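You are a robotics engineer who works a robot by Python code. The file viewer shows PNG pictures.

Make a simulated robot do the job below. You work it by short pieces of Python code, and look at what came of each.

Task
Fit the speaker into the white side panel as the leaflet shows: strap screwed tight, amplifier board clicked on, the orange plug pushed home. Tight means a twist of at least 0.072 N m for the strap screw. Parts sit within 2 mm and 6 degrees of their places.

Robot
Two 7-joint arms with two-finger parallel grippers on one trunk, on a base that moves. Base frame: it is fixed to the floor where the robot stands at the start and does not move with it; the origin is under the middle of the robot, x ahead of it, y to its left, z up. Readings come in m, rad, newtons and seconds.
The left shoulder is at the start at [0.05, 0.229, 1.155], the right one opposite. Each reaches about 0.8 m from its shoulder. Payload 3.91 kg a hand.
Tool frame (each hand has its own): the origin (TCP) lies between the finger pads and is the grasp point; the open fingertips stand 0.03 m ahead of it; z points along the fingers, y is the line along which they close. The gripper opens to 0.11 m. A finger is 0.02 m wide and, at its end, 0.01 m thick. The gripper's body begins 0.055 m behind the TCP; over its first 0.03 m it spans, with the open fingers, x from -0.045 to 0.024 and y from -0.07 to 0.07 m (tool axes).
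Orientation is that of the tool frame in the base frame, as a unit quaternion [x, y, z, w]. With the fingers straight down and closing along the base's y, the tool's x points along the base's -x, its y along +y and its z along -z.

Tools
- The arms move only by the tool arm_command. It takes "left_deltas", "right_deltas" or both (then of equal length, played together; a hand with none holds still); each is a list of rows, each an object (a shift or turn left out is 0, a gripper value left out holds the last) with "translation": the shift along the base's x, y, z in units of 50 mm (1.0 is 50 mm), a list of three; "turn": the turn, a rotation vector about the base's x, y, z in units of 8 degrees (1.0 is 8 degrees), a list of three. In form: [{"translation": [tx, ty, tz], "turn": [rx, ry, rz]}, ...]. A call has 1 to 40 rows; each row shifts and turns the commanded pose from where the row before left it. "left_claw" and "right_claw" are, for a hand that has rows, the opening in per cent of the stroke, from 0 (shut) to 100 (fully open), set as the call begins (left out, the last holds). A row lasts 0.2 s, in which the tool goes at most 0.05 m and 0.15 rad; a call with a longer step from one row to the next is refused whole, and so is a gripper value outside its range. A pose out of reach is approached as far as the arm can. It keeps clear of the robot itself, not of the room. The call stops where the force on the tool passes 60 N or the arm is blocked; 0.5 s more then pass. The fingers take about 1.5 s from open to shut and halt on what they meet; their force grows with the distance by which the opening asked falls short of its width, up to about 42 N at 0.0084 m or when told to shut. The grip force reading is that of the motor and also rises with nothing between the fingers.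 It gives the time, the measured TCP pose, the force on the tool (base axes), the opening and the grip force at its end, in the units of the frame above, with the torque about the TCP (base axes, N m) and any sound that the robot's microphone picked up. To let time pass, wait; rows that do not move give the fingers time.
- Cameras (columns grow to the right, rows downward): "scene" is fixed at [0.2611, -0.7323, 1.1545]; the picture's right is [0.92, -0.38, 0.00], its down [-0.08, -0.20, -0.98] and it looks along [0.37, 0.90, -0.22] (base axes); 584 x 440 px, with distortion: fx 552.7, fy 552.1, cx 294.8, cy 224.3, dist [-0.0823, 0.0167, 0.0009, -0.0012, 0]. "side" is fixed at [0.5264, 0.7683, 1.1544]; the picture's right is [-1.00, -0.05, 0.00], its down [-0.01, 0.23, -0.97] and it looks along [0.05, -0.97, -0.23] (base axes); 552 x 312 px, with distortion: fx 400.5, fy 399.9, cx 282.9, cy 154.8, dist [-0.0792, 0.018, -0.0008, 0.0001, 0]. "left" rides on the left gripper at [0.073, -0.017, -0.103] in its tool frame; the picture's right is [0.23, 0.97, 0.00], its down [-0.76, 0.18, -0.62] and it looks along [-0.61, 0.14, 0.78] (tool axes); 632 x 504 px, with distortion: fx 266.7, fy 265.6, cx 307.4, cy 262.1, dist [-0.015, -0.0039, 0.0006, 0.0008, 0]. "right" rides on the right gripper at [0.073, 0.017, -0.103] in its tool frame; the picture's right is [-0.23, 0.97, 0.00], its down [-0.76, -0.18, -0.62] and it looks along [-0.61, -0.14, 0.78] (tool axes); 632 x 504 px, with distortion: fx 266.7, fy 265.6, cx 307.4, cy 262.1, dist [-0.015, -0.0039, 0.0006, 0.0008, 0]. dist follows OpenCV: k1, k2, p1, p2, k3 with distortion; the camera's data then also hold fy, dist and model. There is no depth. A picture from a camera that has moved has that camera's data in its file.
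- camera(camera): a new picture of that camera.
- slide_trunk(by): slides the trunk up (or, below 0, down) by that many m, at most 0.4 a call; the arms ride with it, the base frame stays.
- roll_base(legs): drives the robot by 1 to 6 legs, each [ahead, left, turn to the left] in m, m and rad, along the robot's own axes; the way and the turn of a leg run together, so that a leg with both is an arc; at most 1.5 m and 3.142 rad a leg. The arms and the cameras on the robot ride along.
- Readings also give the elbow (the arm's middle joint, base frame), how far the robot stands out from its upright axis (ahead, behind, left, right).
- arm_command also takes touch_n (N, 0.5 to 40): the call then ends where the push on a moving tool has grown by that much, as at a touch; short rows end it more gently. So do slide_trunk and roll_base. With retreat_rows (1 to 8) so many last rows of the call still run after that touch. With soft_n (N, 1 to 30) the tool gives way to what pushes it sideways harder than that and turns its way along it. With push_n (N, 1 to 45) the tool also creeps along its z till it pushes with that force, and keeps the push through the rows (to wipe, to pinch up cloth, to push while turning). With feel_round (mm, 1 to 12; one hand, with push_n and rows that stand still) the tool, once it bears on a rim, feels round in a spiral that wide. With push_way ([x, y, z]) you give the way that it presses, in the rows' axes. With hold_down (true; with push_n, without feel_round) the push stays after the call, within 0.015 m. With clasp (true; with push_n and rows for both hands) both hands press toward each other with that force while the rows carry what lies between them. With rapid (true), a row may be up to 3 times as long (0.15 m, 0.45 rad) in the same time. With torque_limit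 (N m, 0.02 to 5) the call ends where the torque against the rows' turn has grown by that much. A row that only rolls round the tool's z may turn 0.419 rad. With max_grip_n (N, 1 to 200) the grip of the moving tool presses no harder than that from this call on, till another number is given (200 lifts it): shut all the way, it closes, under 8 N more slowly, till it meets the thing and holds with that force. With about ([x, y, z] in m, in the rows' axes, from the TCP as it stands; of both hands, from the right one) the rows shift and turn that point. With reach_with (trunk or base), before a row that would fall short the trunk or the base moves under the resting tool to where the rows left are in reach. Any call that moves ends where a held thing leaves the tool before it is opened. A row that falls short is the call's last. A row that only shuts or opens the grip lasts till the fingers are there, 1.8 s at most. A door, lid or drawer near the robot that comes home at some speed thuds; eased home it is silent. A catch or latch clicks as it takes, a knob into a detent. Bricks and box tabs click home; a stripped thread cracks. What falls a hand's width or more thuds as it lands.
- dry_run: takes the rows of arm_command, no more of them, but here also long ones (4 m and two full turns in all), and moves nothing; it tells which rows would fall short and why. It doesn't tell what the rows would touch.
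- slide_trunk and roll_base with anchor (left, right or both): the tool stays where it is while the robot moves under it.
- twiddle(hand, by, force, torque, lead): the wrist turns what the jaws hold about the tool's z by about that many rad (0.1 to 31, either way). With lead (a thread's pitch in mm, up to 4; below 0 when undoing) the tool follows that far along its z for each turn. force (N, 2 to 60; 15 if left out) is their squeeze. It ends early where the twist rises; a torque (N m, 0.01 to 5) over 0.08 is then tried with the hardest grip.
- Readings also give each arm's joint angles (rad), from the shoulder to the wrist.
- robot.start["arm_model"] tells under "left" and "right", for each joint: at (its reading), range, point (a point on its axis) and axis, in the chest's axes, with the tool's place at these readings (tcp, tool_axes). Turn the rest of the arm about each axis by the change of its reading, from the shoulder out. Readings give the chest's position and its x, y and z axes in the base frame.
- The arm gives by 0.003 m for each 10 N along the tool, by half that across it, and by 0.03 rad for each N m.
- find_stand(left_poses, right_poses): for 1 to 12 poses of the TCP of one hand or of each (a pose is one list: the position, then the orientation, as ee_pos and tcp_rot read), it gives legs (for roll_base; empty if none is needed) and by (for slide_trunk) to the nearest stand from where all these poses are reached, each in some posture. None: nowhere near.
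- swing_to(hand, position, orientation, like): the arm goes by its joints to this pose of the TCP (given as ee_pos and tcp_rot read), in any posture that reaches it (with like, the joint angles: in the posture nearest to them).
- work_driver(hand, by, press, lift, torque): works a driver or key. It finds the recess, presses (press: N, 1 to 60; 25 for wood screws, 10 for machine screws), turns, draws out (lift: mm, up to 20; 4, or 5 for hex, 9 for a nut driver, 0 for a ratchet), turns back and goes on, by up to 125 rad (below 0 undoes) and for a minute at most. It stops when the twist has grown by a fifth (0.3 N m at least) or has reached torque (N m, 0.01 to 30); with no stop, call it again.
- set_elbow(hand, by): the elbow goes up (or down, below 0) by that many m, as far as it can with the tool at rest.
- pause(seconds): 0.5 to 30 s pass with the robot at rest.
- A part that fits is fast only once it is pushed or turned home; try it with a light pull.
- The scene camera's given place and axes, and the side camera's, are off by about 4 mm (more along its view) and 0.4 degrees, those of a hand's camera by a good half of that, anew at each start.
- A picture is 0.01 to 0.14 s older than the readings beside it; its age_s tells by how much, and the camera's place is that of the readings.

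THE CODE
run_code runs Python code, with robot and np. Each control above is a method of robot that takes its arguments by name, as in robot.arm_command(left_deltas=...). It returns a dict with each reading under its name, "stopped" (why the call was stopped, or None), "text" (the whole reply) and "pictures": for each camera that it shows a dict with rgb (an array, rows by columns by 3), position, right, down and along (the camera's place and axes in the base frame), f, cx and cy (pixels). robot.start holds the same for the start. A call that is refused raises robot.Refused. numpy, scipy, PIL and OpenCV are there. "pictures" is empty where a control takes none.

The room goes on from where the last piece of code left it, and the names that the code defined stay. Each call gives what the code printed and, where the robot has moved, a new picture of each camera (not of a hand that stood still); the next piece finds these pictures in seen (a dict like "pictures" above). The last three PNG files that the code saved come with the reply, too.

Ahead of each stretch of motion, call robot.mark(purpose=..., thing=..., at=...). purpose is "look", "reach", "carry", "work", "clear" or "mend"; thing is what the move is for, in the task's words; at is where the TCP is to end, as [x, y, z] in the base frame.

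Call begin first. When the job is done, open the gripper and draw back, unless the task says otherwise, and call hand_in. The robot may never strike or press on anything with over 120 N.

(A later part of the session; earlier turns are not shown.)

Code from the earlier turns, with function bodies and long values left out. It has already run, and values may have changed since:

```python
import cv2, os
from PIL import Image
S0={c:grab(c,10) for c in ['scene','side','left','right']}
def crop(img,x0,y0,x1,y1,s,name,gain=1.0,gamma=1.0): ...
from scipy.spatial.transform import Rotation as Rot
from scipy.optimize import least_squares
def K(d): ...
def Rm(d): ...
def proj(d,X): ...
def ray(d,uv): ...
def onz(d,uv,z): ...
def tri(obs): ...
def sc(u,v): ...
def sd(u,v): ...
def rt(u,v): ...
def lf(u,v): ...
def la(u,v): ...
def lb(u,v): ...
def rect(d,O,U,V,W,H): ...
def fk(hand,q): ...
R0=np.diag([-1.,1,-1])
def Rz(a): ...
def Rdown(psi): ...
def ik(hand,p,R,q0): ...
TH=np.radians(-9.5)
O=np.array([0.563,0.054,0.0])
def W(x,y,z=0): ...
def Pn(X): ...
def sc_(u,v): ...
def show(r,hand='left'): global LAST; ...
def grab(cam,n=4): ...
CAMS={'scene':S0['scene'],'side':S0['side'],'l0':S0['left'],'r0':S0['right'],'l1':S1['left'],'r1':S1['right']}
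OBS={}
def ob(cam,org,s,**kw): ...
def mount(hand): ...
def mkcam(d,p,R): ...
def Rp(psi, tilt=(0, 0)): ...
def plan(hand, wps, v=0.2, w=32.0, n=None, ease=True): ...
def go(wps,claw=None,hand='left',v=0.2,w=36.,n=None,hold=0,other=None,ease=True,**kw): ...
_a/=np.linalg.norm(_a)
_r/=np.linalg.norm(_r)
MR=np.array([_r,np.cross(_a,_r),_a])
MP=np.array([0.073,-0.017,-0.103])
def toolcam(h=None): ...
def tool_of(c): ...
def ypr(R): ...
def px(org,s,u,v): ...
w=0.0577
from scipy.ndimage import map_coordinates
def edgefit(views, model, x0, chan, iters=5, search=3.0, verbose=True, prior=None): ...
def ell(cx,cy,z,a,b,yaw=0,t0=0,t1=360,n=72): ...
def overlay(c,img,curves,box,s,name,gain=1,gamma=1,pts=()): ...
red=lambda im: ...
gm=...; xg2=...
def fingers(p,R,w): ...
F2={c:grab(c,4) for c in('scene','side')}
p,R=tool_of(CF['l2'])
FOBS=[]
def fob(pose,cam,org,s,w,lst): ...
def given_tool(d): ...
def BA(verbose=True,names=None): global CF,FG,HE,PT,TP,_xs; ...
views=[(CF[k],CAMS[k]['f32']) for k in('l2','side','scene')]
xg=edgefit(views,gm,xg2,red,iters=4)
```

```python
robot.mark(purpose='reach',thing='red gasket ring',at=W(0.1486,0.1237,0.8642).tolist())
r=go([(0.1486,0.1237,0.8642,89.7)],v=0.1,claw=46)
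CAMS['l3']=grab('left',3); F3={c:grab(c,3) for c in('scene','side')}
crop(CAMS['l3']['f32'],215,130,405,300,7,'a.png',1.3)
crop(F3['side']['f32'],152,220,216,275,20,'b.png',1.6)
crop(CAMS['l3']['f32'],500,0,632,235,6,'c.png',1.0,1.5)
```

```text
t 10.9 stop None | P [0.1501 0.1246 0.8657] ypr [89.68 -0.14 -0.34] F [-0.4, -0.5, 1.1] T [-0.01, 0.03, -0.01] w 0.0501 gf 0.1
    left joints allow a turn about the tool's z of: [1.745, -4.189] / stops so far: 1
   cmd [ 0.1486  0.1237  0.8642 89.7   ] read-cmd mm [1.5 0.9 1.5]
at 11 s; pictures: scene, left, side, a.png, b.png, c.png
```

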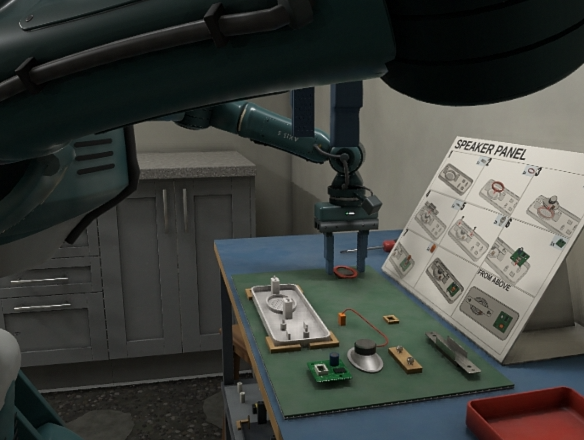

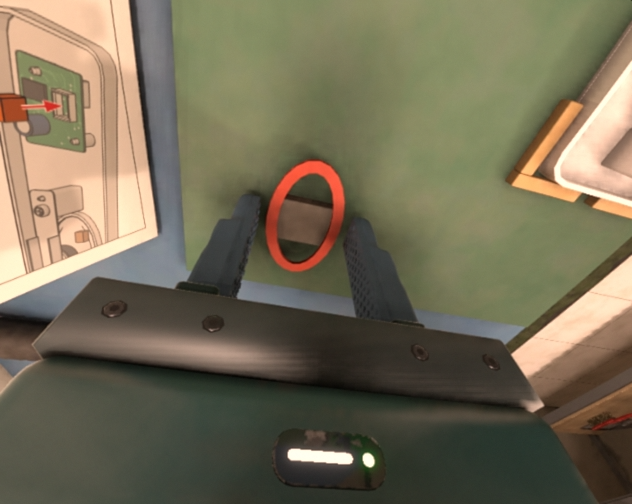

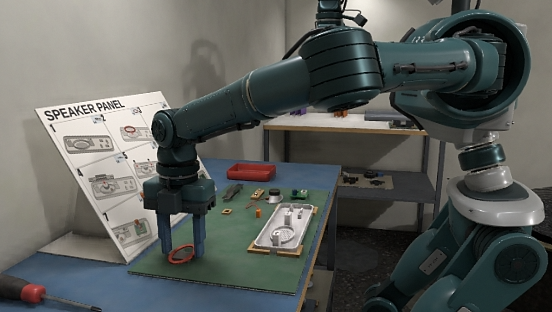

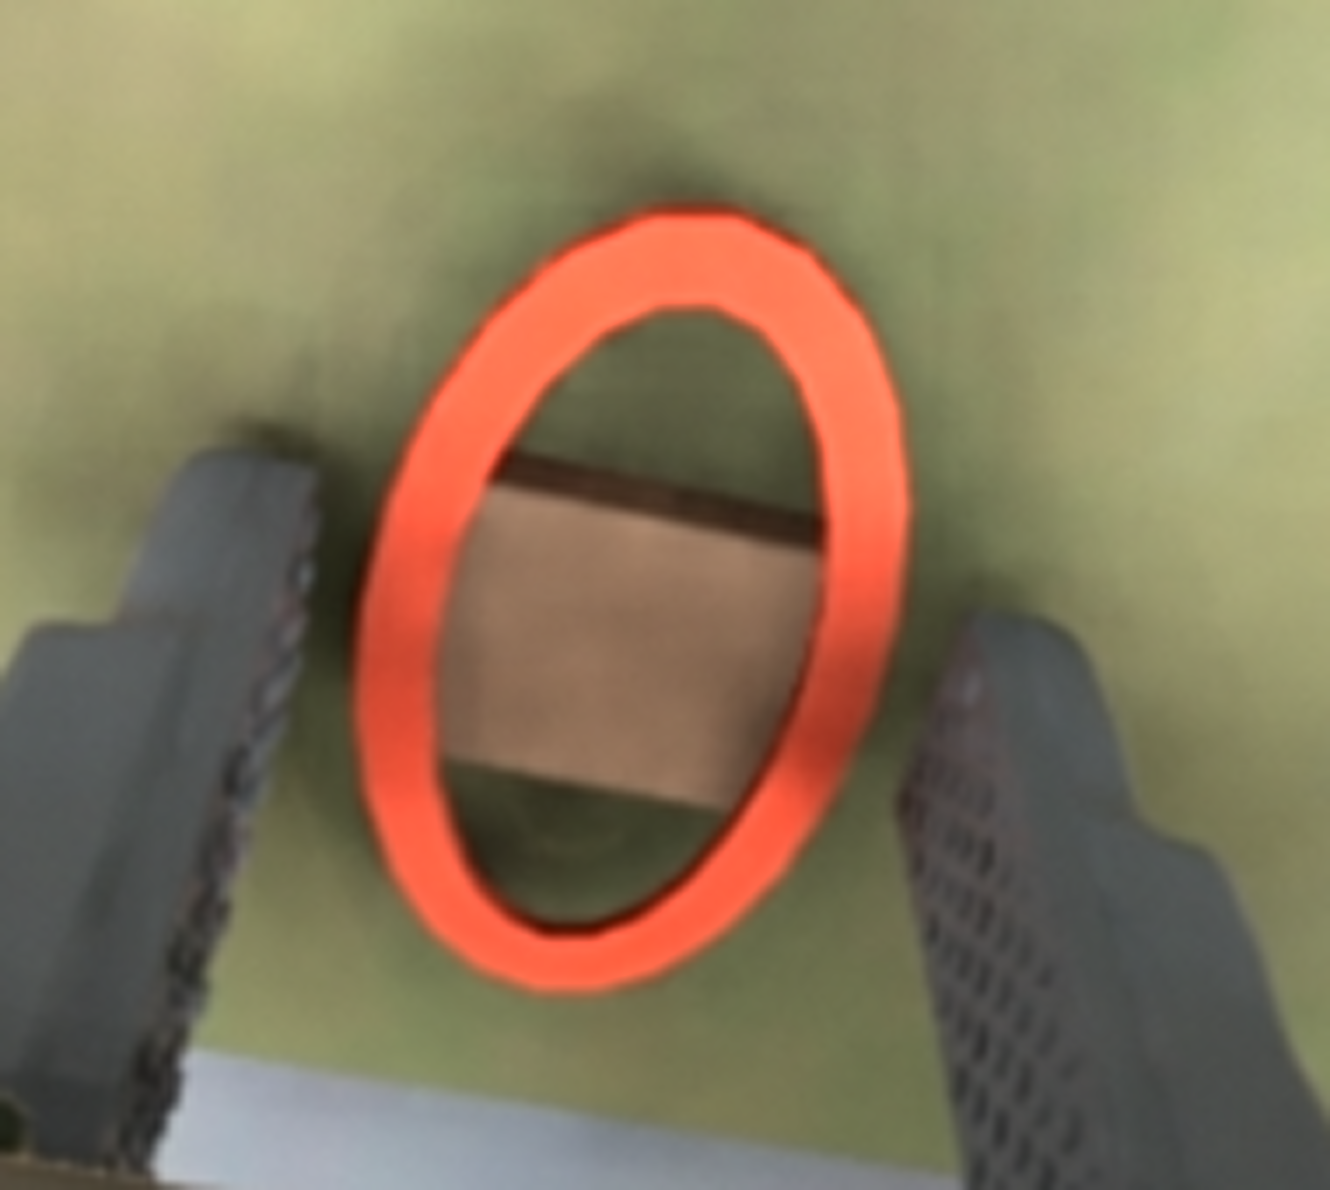

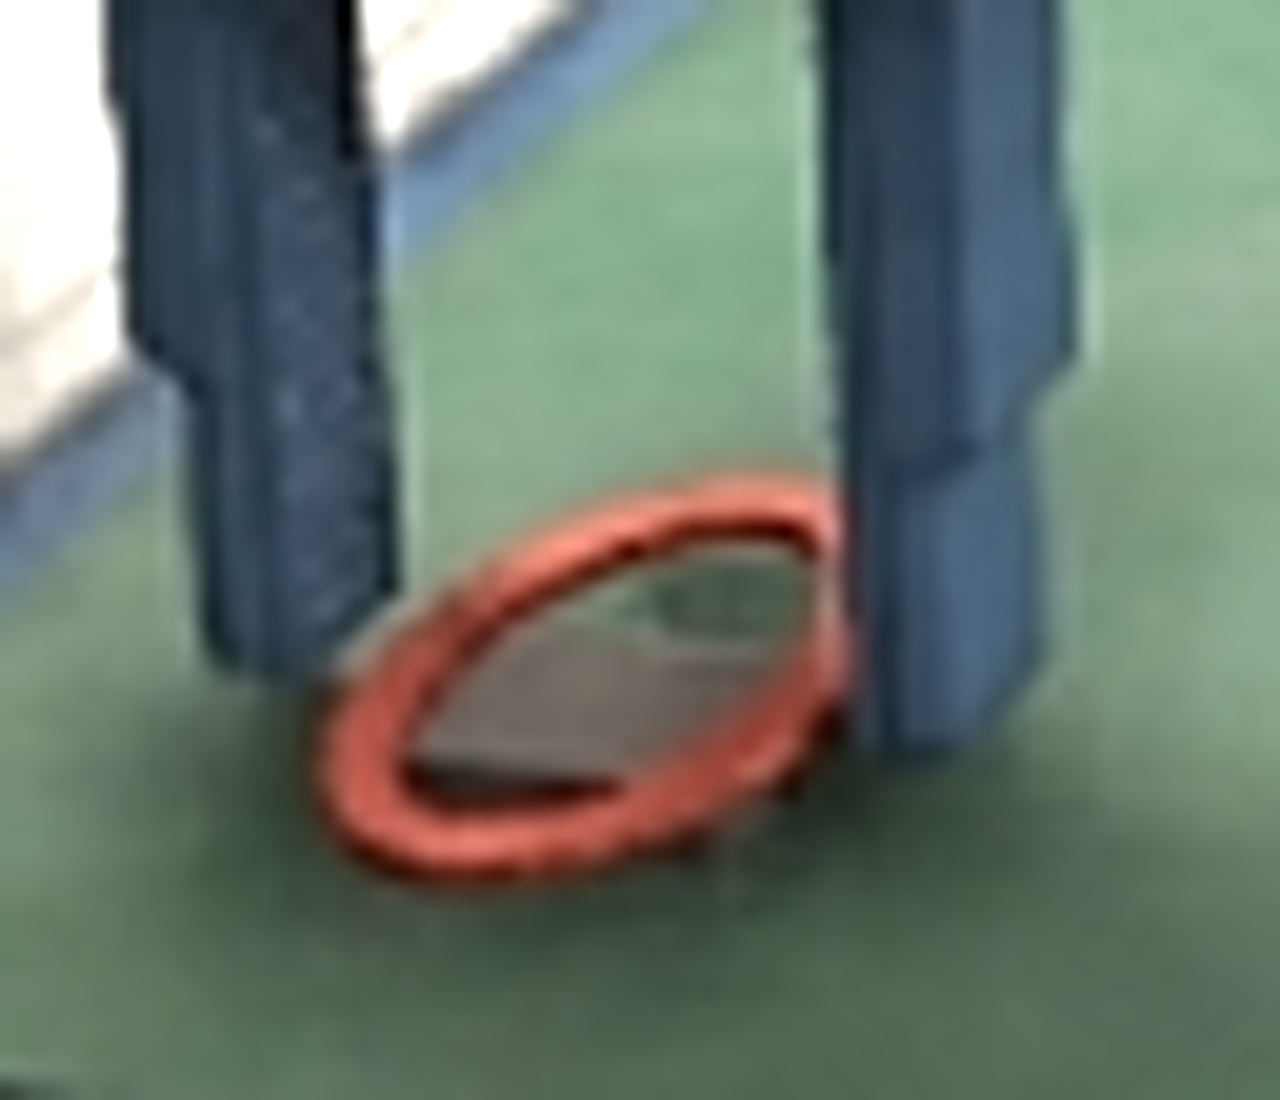

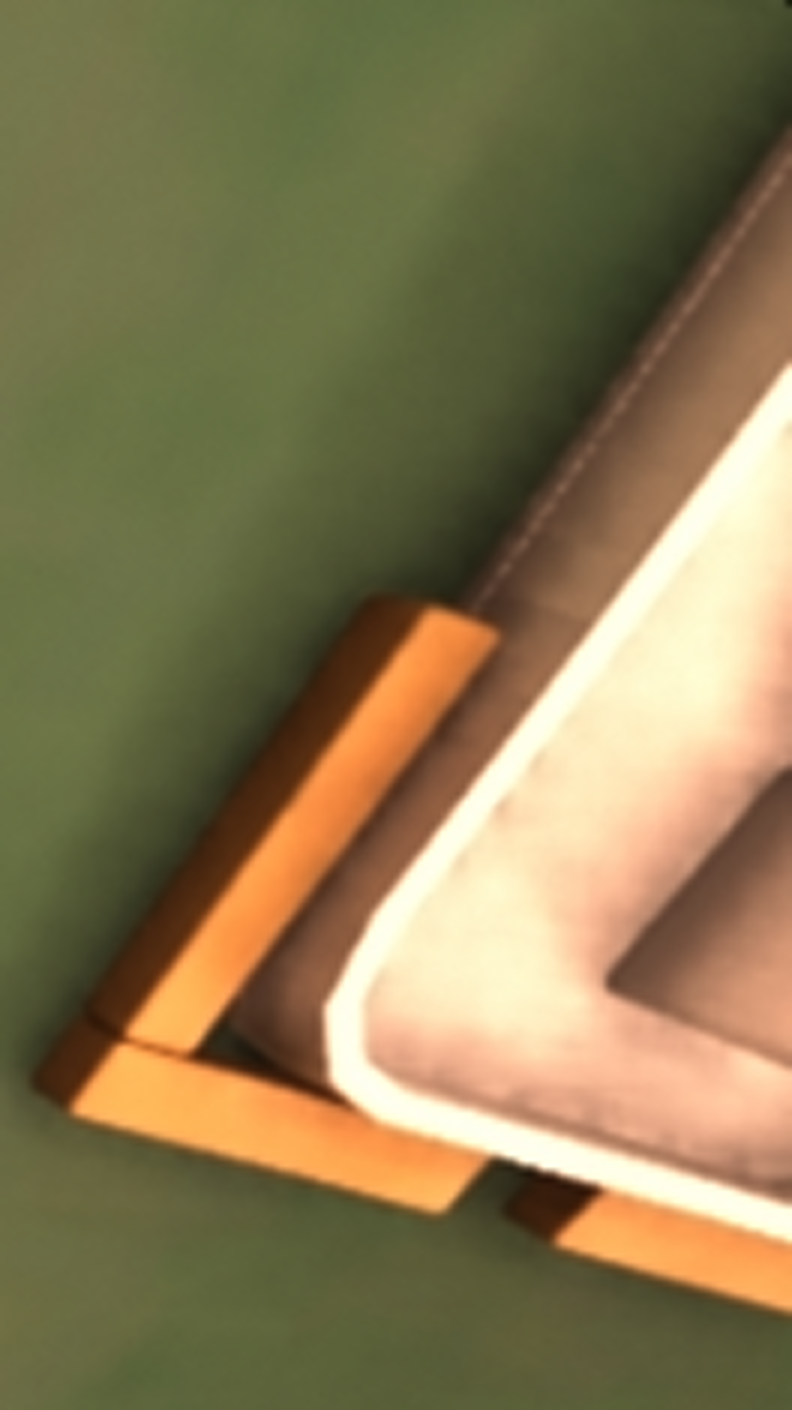

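```python
def camat(p,R,d=None):   # left hand camera for a tool pose (p in the panel frame)
    t=toolcam(); return mkcam(S0['left'],W(*p)+R@t['position'],Rm(t)@R.T)
ob('l3',(500,0),6,nestFL=(70,1110),nFLa=(441,1214),nFLb=(428,604),nFLc=(501,633),nNLa=(553,1243),pLb=(608,983))
ob('l2',(460,0),7,nFLa=(427,1163),nFLb=(352,575),nFLc=(418,599),nNLa=(539,1192),pLb=(563,940))
ob('l1',(225,30),6,nFLb=(961,867),nNLa=(1246,673),nFLa=(1211,740))
ob('l3',(0,0),1,matFL=(186.5,279))
del OBS['matFL']['l3']
c3=camat((0.148,0.124,0.864),Rp(90,(-0.4,-0.22)))
ga=xg[3:7].copy()
gm3=lambda x,i:[ell(x[0],x[1],x[2],ga[0],ga[1],x[3])+(-1,), ell(x[0],x[1],x[2],ga[2],ga[3],x[3])+(1,)]
x3=edgefit([(c3,CAMS['l3']['f32'])],gm3,[0.148,0.124,0.836,0],red)
print('gasket top rel. TCP (mm)',(x3[:3]-[0.148,0.124,0.864])*1e3)
gray=lambda im: im[...,1]*0.5+im[...,2]*0.5
def rim(x,i): return [ell(x[0],x[1],x[2],x[3],x[4],0)+(0,), ell(x[0],x[1],x[2],x[3]+x[5],x[4]+x[5],0)+(0,)]
vs=['l1','l2','scene','side','r1']
xr=edgefit([(CF[k],CAMS[k]['f32']) for k in vs],rim,[-0.0008,-0.0014,0.831,0.0215,0.0365,0.002],gray,search=1.5)
overlay(CF['l2'],CAMS['l2']['f32'],rim(xr,0),(540,0,632,125),10,'a.png',1,1.8)
overlay(CF['l1'],CAMS['l1']['f32'],rim(xr,0),(330,95,415,160),14,'b.png',1,2.5)
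overlay(CF['scene'],CAMS['scene']['f32'],rim(xr,0),(255,285,305,320),24,'c.png',1.2)
print('floor by post foot',Pn(tri([(CF['l2'],OBS['pLb']['l2']),(CF['scene'],px((240,270),11,437,258)))][0] if False else (CF['l2'],OBS['pLb']['l2']) for _ in [0]) if False else '')
```

```text
Traceback (most recent call last):
  File "code15", line 21
    print('floor by post foot',Pn(tri([(CF['l2'],OBS['pLb']['l2']),(CF['scene'],px((240,270),11,437,258)))][0] if False else (CF['l2'],OBS['pLb']['l2']) for _ in [0]) if False else '')
                                                                                                         ^
SyntaxError: closing parenthesis ')' does not match opening parenthesis '['
at 11 s; pictures: none, as the robot has not moved
```

```python
def camat(p,R,d=None):   # left hand camera for a tool pose (p in the panel frame)
    t=toolcam(); return mkcam(S0['left'],W(*p)+R@t['position'],Rm(t)@R.T)
ob('l3',(500,0),6,nestFL=(70,1110),nFLa=(441,1214),nFLb=(428,604),nFLc=(501,633),nNLa=(553,1243),pLb=(608,983))
ob('l2',(460,0),7,nFLa=(427,1163),nFLb=(352,575),nFLc=(418,599),nNLa=(539,1192),pLb=(563,940))
ob('l1',(225,30),6,nFLb=(961,867),nNLa=(1246,673),nFLa=(1211,740))
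c3=camat((0.148,0.124,0.864),Rp(90,(-0.4,-0.22)))
ga=xg[3:7].copy()
gm3=lambda x,i:[ell(x[0],x[1],x[2],ga[0],ga[1],x[3])+(-1,), ell(x[0],x[1],x[2],ga[2],ga[3],x[3])+(1,)]
x3=edgefit([(c3,CAMS['l3']['f32'])],gm3,[0.148,0.124,0.836,0],red)
print('gasket top rel. TCP (mm)',(x3[:3]-[0.148,0.124,0.864])*1e3)
gray=lambda im: im[...,1]*0.5+im[...,2]*0.5
def rim(x,i): return [ell(x[0],x[1],x[2],x[3],x[4],0)+(0,), ell(x[0],x[1],x[2],x[3]+x[5],x[4]+x[5],0)+(0,)]
vs=['l1','l2','scene','side','r1']
xr=edgefit([(CF[k],CAMS[k]['f32']) for k in vs],rim,[-0.0008,-0.0014,0.831,0.0215,0.0365,0.002],gray,search=1.5)
overlay(CF['l2'],CAMS['l2']['f32'],rim(xr,0),(540,0,632,125),10,'a.png',1,1.8)
overlay(CF['l1'],CAMS['l1']['f32'],rim(xr,0),(330,95,415,160),14,'b.png',1,2.5)
overlay(CF['scene'],CAMS['scene']['f32'],rim(xr,0),(255,285,305,320),24,'c.png',1.2)
```

```text
fit [148.1243 124.3156 835.1644  -0.6672] n 144 mad 0.102
gasket top rel. TCP (mm) [  0.1243   0.3156 -28.8356]
fit [ -1.2888  -2.4919 832.4667  22.3024  37.3388  -0.0049] n 552 mad 0.301
at 11 s; pictures: a.png, b.png, c.png
```

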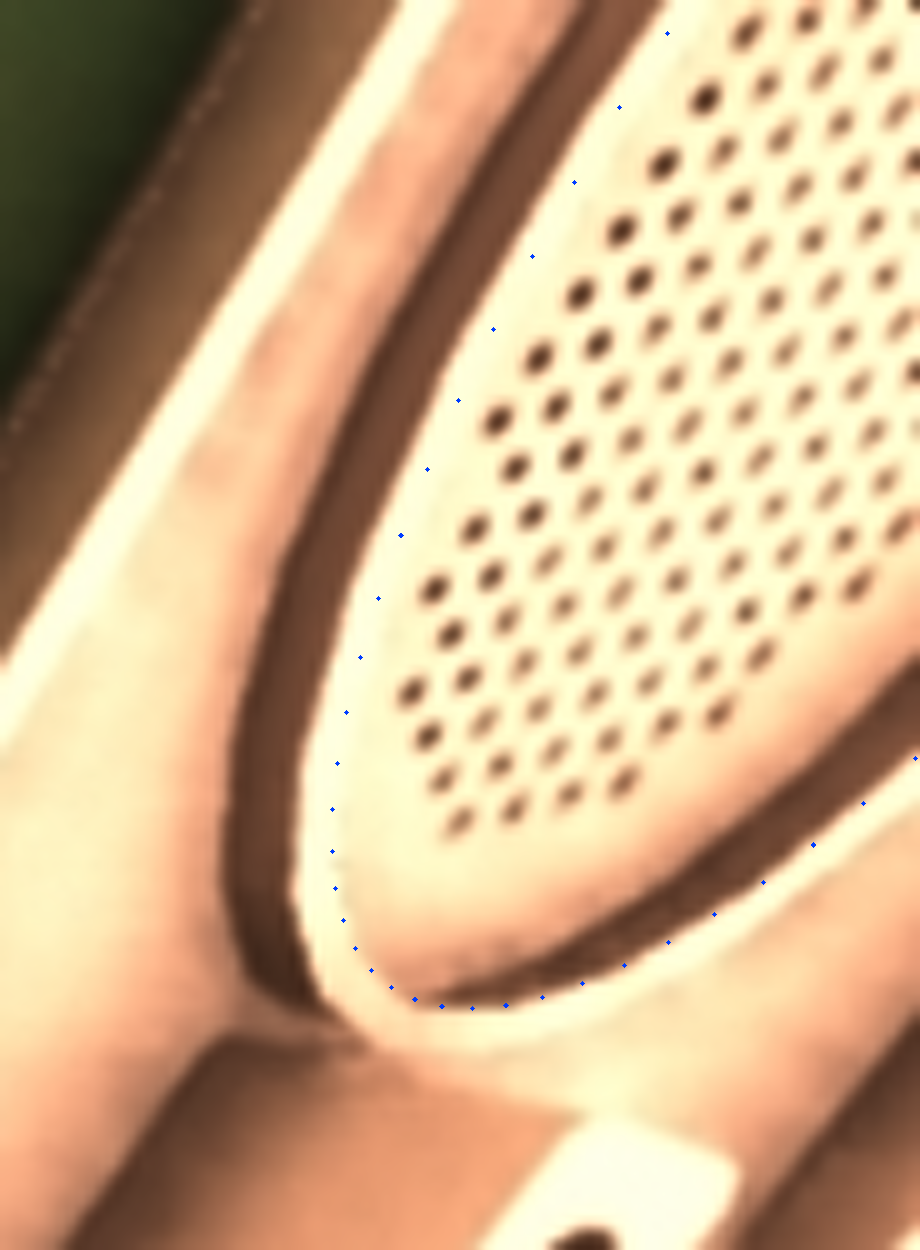

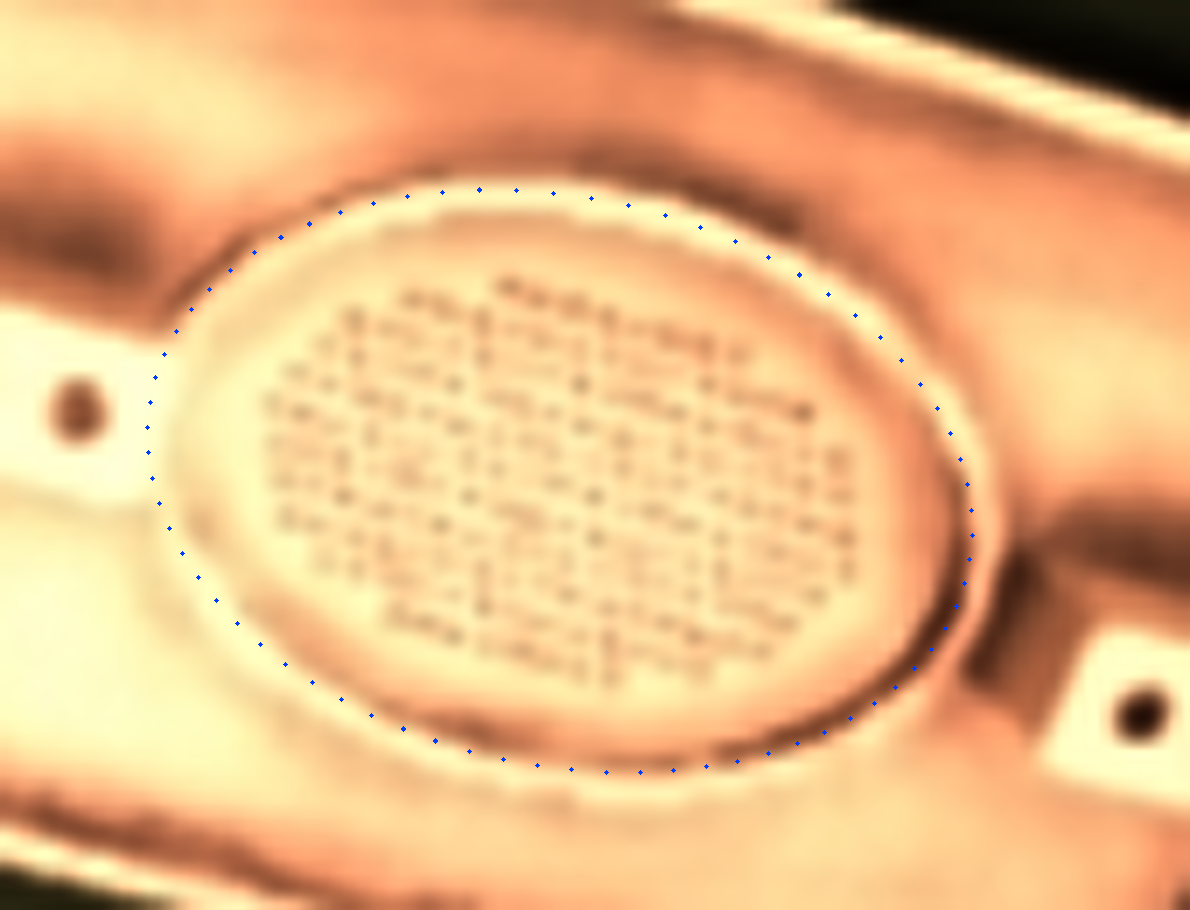

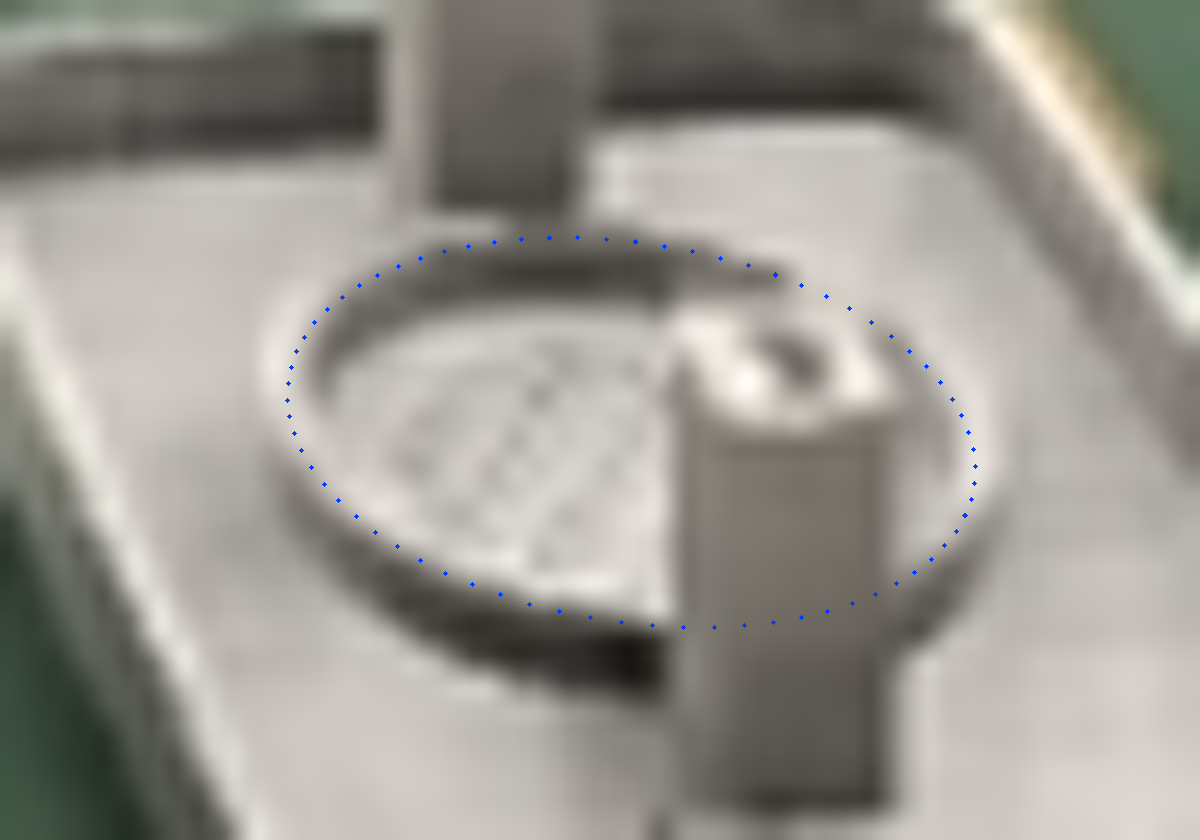

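```python
fob('l3','l3',(215,130),7,0.0501,[(1,-1,318,468),(1,1,976,614),(-1,1,897,803)])
fob('l3','side',(152,220),20,0.0501,[(1,-1,402,597),(-1,-1,298,682),(-1,1,868,755)])
for k,x in (('l2',xg),):
    pass
# gasket centre and ends as shared points
def gpts(c,x,yaw):
    Rr=Rz(yaw); return {n:proj(c,W(*(x[:3]+Rr@np.array(o))))[0] for n,o in dict(gA=(0,.0358,0),gB=(0,-.0358,0),gC=(.021,0,0),gD=(-.021,0,0)).items()}
for k,c in (('l2',CF['l2']),('l3',c3),('side',CF['side']),('scene',CF['scene'])):
    z0=x3[2] if k=='l3' else xg[2]
    pr=None if k[0]=='l' else (lambda x:np.array([(x[2]-z0)*1e4,x[3]*1e3]))
    x=edgefit([(c,CAMS[k]['f32'])],gm3,[0.1485,0.1243,z0,0],red,prior=pr)
    for n,uv in gpts(c,x,x[3]).items(): OBS.setdefault(n,{})[k]=tuple(uv)
BA(names=['gA','gB','gC','gD','postL','postR','nestFL','pLb'])
def rim(x,i): return [ell(x[0],x[1],x[2],x[3],x[4],0)+(1,), ell(x[0],x[1],x[2],x[3]+x[5],x[4]+x[5],0)+(-1,)]
xr=edgefit([(CF[k],CAMS[k]['f32']) for k in vs],rim,[-0.0008,-0.0014,0.832,0.0215,0.0365,0.002],gray,search=1.5)
overlay(CF['l2'],CAMS['l2']['f32'],rim(xr,0),(540,0,632,125),8,'a.png',1,1.8)
```

```text
fit [148.7084 124.396  836.2046  -3.7473] n 144 mad 0.101
fit [148.1236 124.3126 835.1735  -0.6152] n 144 mad 0.101
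fit [148.8899 124.2072 836.1929   0.0188] n 146 mad 0.1
fit [148.0409 124.1957 836.1936  -0.0085] n 146 mad 0.101
HE left [ 1.6688 -1.4528 -0.2444  1.4825 -2.0209 -0.2491] +- [0.3154 0.6392 0.7961 2.1951 1.7321 1.7448] finger [-0.3423  0.8636 -0.6155] [0.1402 0.1604 0.8954]
finger res [[-0.1, 0.3], [0.9, 0.2], [0.2, -0.3], [0.1, 0.1], [0.0, 0.1], [0.4, -0.2], [-0.1, -0.1], [0.1, -0.1], [0.1, -0.1], [-0.2, -0.8], [0.2, 0.7], [-0.8, -0.6], [-0.2, 0.1], [0.1, -0.2], [0.0, 0.4], [-0.6, 0.1]]
l0 [-0.1896  0.0699  1.0839] [ 9.5904 -0.0443 -0.0619] -read [ 0.4343 -0.1583  0.2865] -cam [ 0.1917 -0.2902 -0.0717]
l1 [ 0.0189 -0.0784  1.084 ] [ 0.9922 -0.0009 -0.1269] -read [-0.0475 -0.3226 -0.0527] -cam [0.4678 0.9135 1.5279]
l2 [0.1486 0.1277 0.9151] [90.2412 -0.3569 -0.2056] -read [ 1.1119  0.0606 -1.2017] -cam [-1.0991 -0.2812  0.8234]
l3 [0.149  0.124  0.8645] [89.8023 -0.211  -0.2995] -read [-1.0665 -0.598  -1.1903] -cam [-0.282   0.7727  0.1911]
postL [-0.0001  0.0456  0.8555] scene(0.4,0.9) side(1.2,-0.9) l0(0.1,-0.1) l1(0.0,0.2) l2(-0.0,0.0)
postR [-0.0001 -0.0488  0.8555] scene(-0.2,-0.1) side(-0.2,-0.2) r0(-0.2,-0.3) l1(-0.0,0.2) r1(-0.0,-0.3)
nestFL [0.0471 0.0786 0.8317] side(0.1,-0.0) l0(-0.3,-0.1) l1(0.4,0.0) l2(-0.1,0.0) l3(0.0,-0.1)
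pLb [0.0068 0.0579 0.8294] l3(-0.1,0.1) l2(0.1,-0.2)
gA [0.1494 0.1604 0.8363] l2(0.0,0.0) l3(0.0,-0.0) side(-0.0,0.0) scene(0.2,-0.1)
gB [0.1492 0.0886 0.8362] l2(-0.1,-0.1) l3(0.1,0.1) side(0.1,0.1) scene(0.1,0.0)
gC [0.1703 0.1244 0.8362] l2(0.1,-0.0) l3(-0.1,0.1) side(0.1,0.1) scene(0.1,0.0)
gD [0.1283 0.1246 0.8361] l2(-0.1,-0.1) l3(0.1,0.1) side(0.0,0.1) scene(0.2,0.0)
fit [ -0.0205  -1.6064 833.5322  21.2655  36.3866   2.6137] n 549 mad 0.295
at 11 s; pictures: a.png
```

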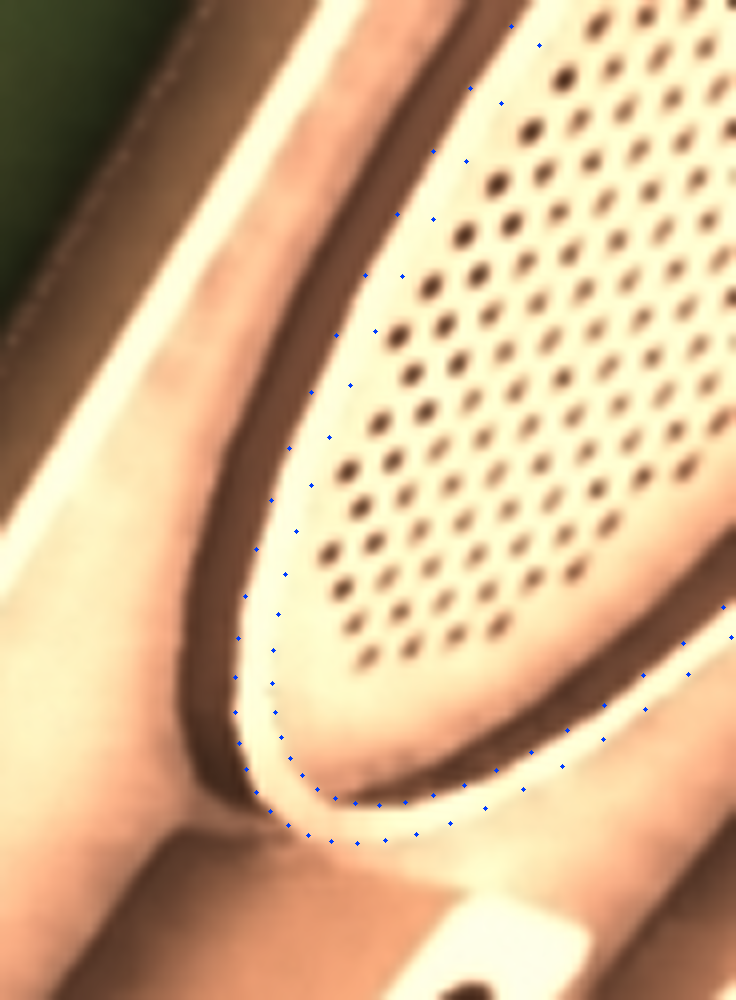

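```python
robot.mark(purpose='reach',thing='red gasket ring',at=W(0.1488,0.124,0.863).tolist())
r=go([(0.1488,0.1240,0.8630,89.75)],n=1,hold=1,claw=0,max_grip_n=7)
d=grab('left',2); crop(d['f32'],215,130,405,300,6,'a.png',1.3)
```

```text
t 11.7 stop None | P [0.1495 0.1247 0.8634] ypr [89.52 -0.14 -0.34] F [0.3, 0.0, -0.4] T [-0.05, -0.01, 0.0] w 0.0417 gf 5.5
    left joints allow a turn about the tool's z of: [1.745, -4.189] / stops so far: 1
   cmd [ 0.1488  0.124   0.863  89.75  ] read-cmd mm [0.7 0.7 0.4]
at 12 s; pictures: scene, left, side, a.png
```

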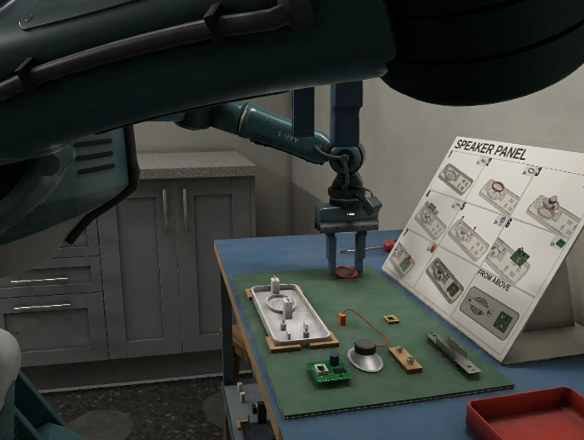

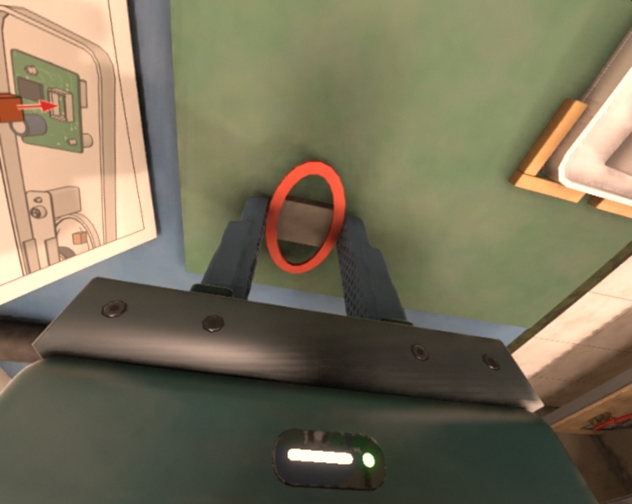

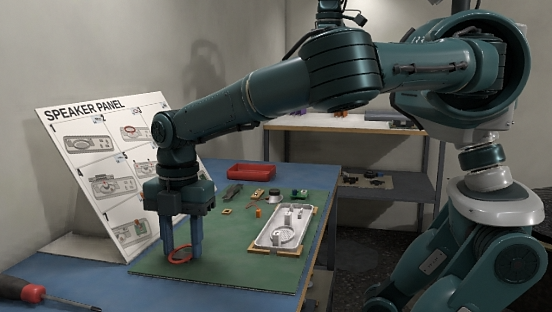

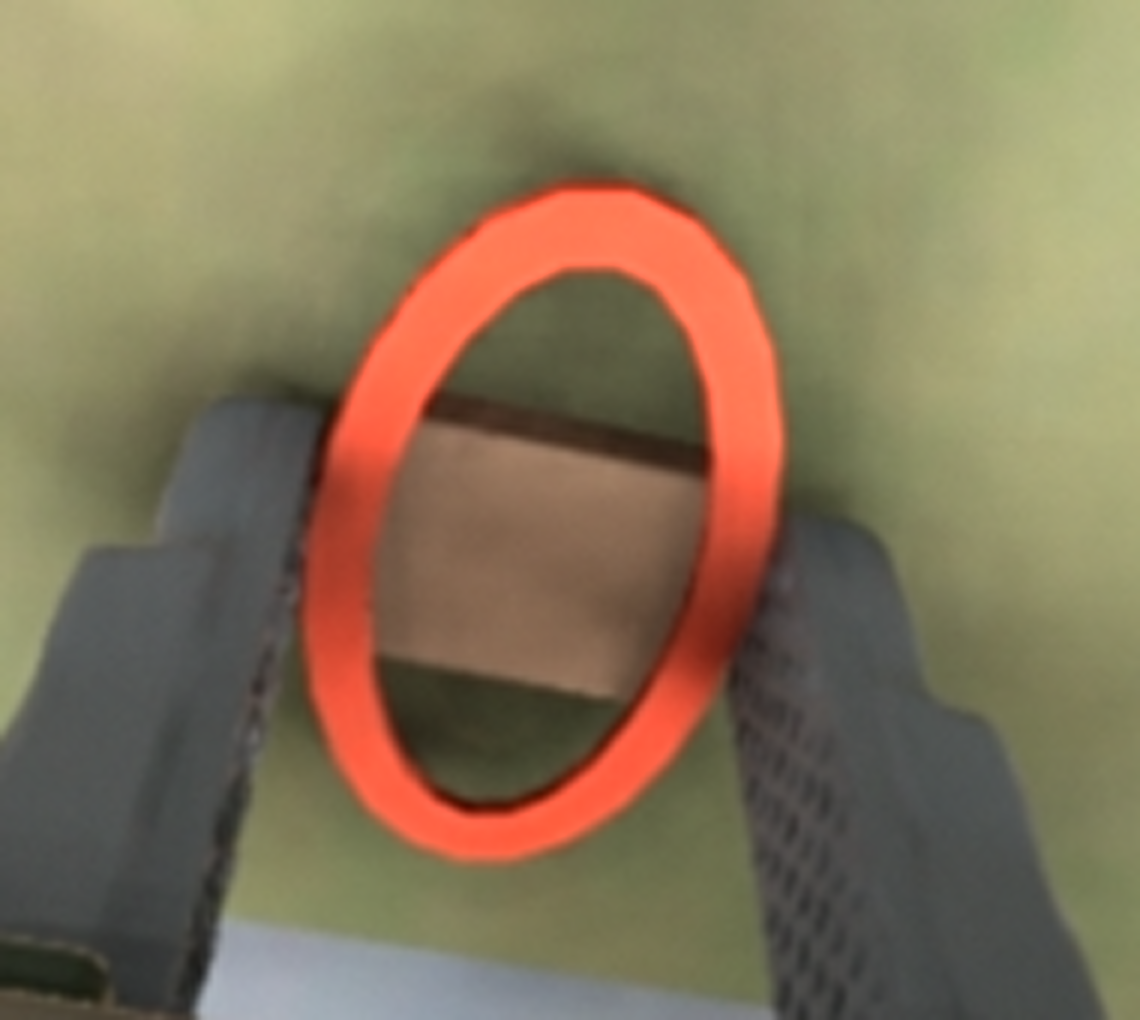

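```python
robot.mark(purpose='carry',thing='red gasket ring',at=W(0,-0.002,0.893).tolist())
r=go([(0.146,0.121,0.890,89.75),(0.085,0.055,0.915,89.75),(0.008,0.002,0.908,89.75),(-0.0003,-0.002,0.893,89.75)],v=0.17)
CAMS['l4']=grab('left',3)
crop(CAMS['l4']['f32'],205,100,425,300,6.5,'a.png',1.0,1.6)
crop(CAMS['l4']['f32'],200,0,480,130,5,'b.png',1.0,1.6)
```

```text
t 14.0 stop None | P [-0.0016 -0.003   0.8932] ypr [89.52 -0.14 -0.34] F [-0.2, -0.8, -0.2] T [0.0, 0.01, 0.01] w 0.0417 gf 6.0
    left joints allow a turn about the tool's z of: [2.443, -3.491] / stops so far: 1
   cmd [-0.0003 -0.002   0.893  89.75  ] read-cmd mm [-1.3 -1.   0.2]
at 14 s; pictures: scene, left, side, a.png, b.png
```

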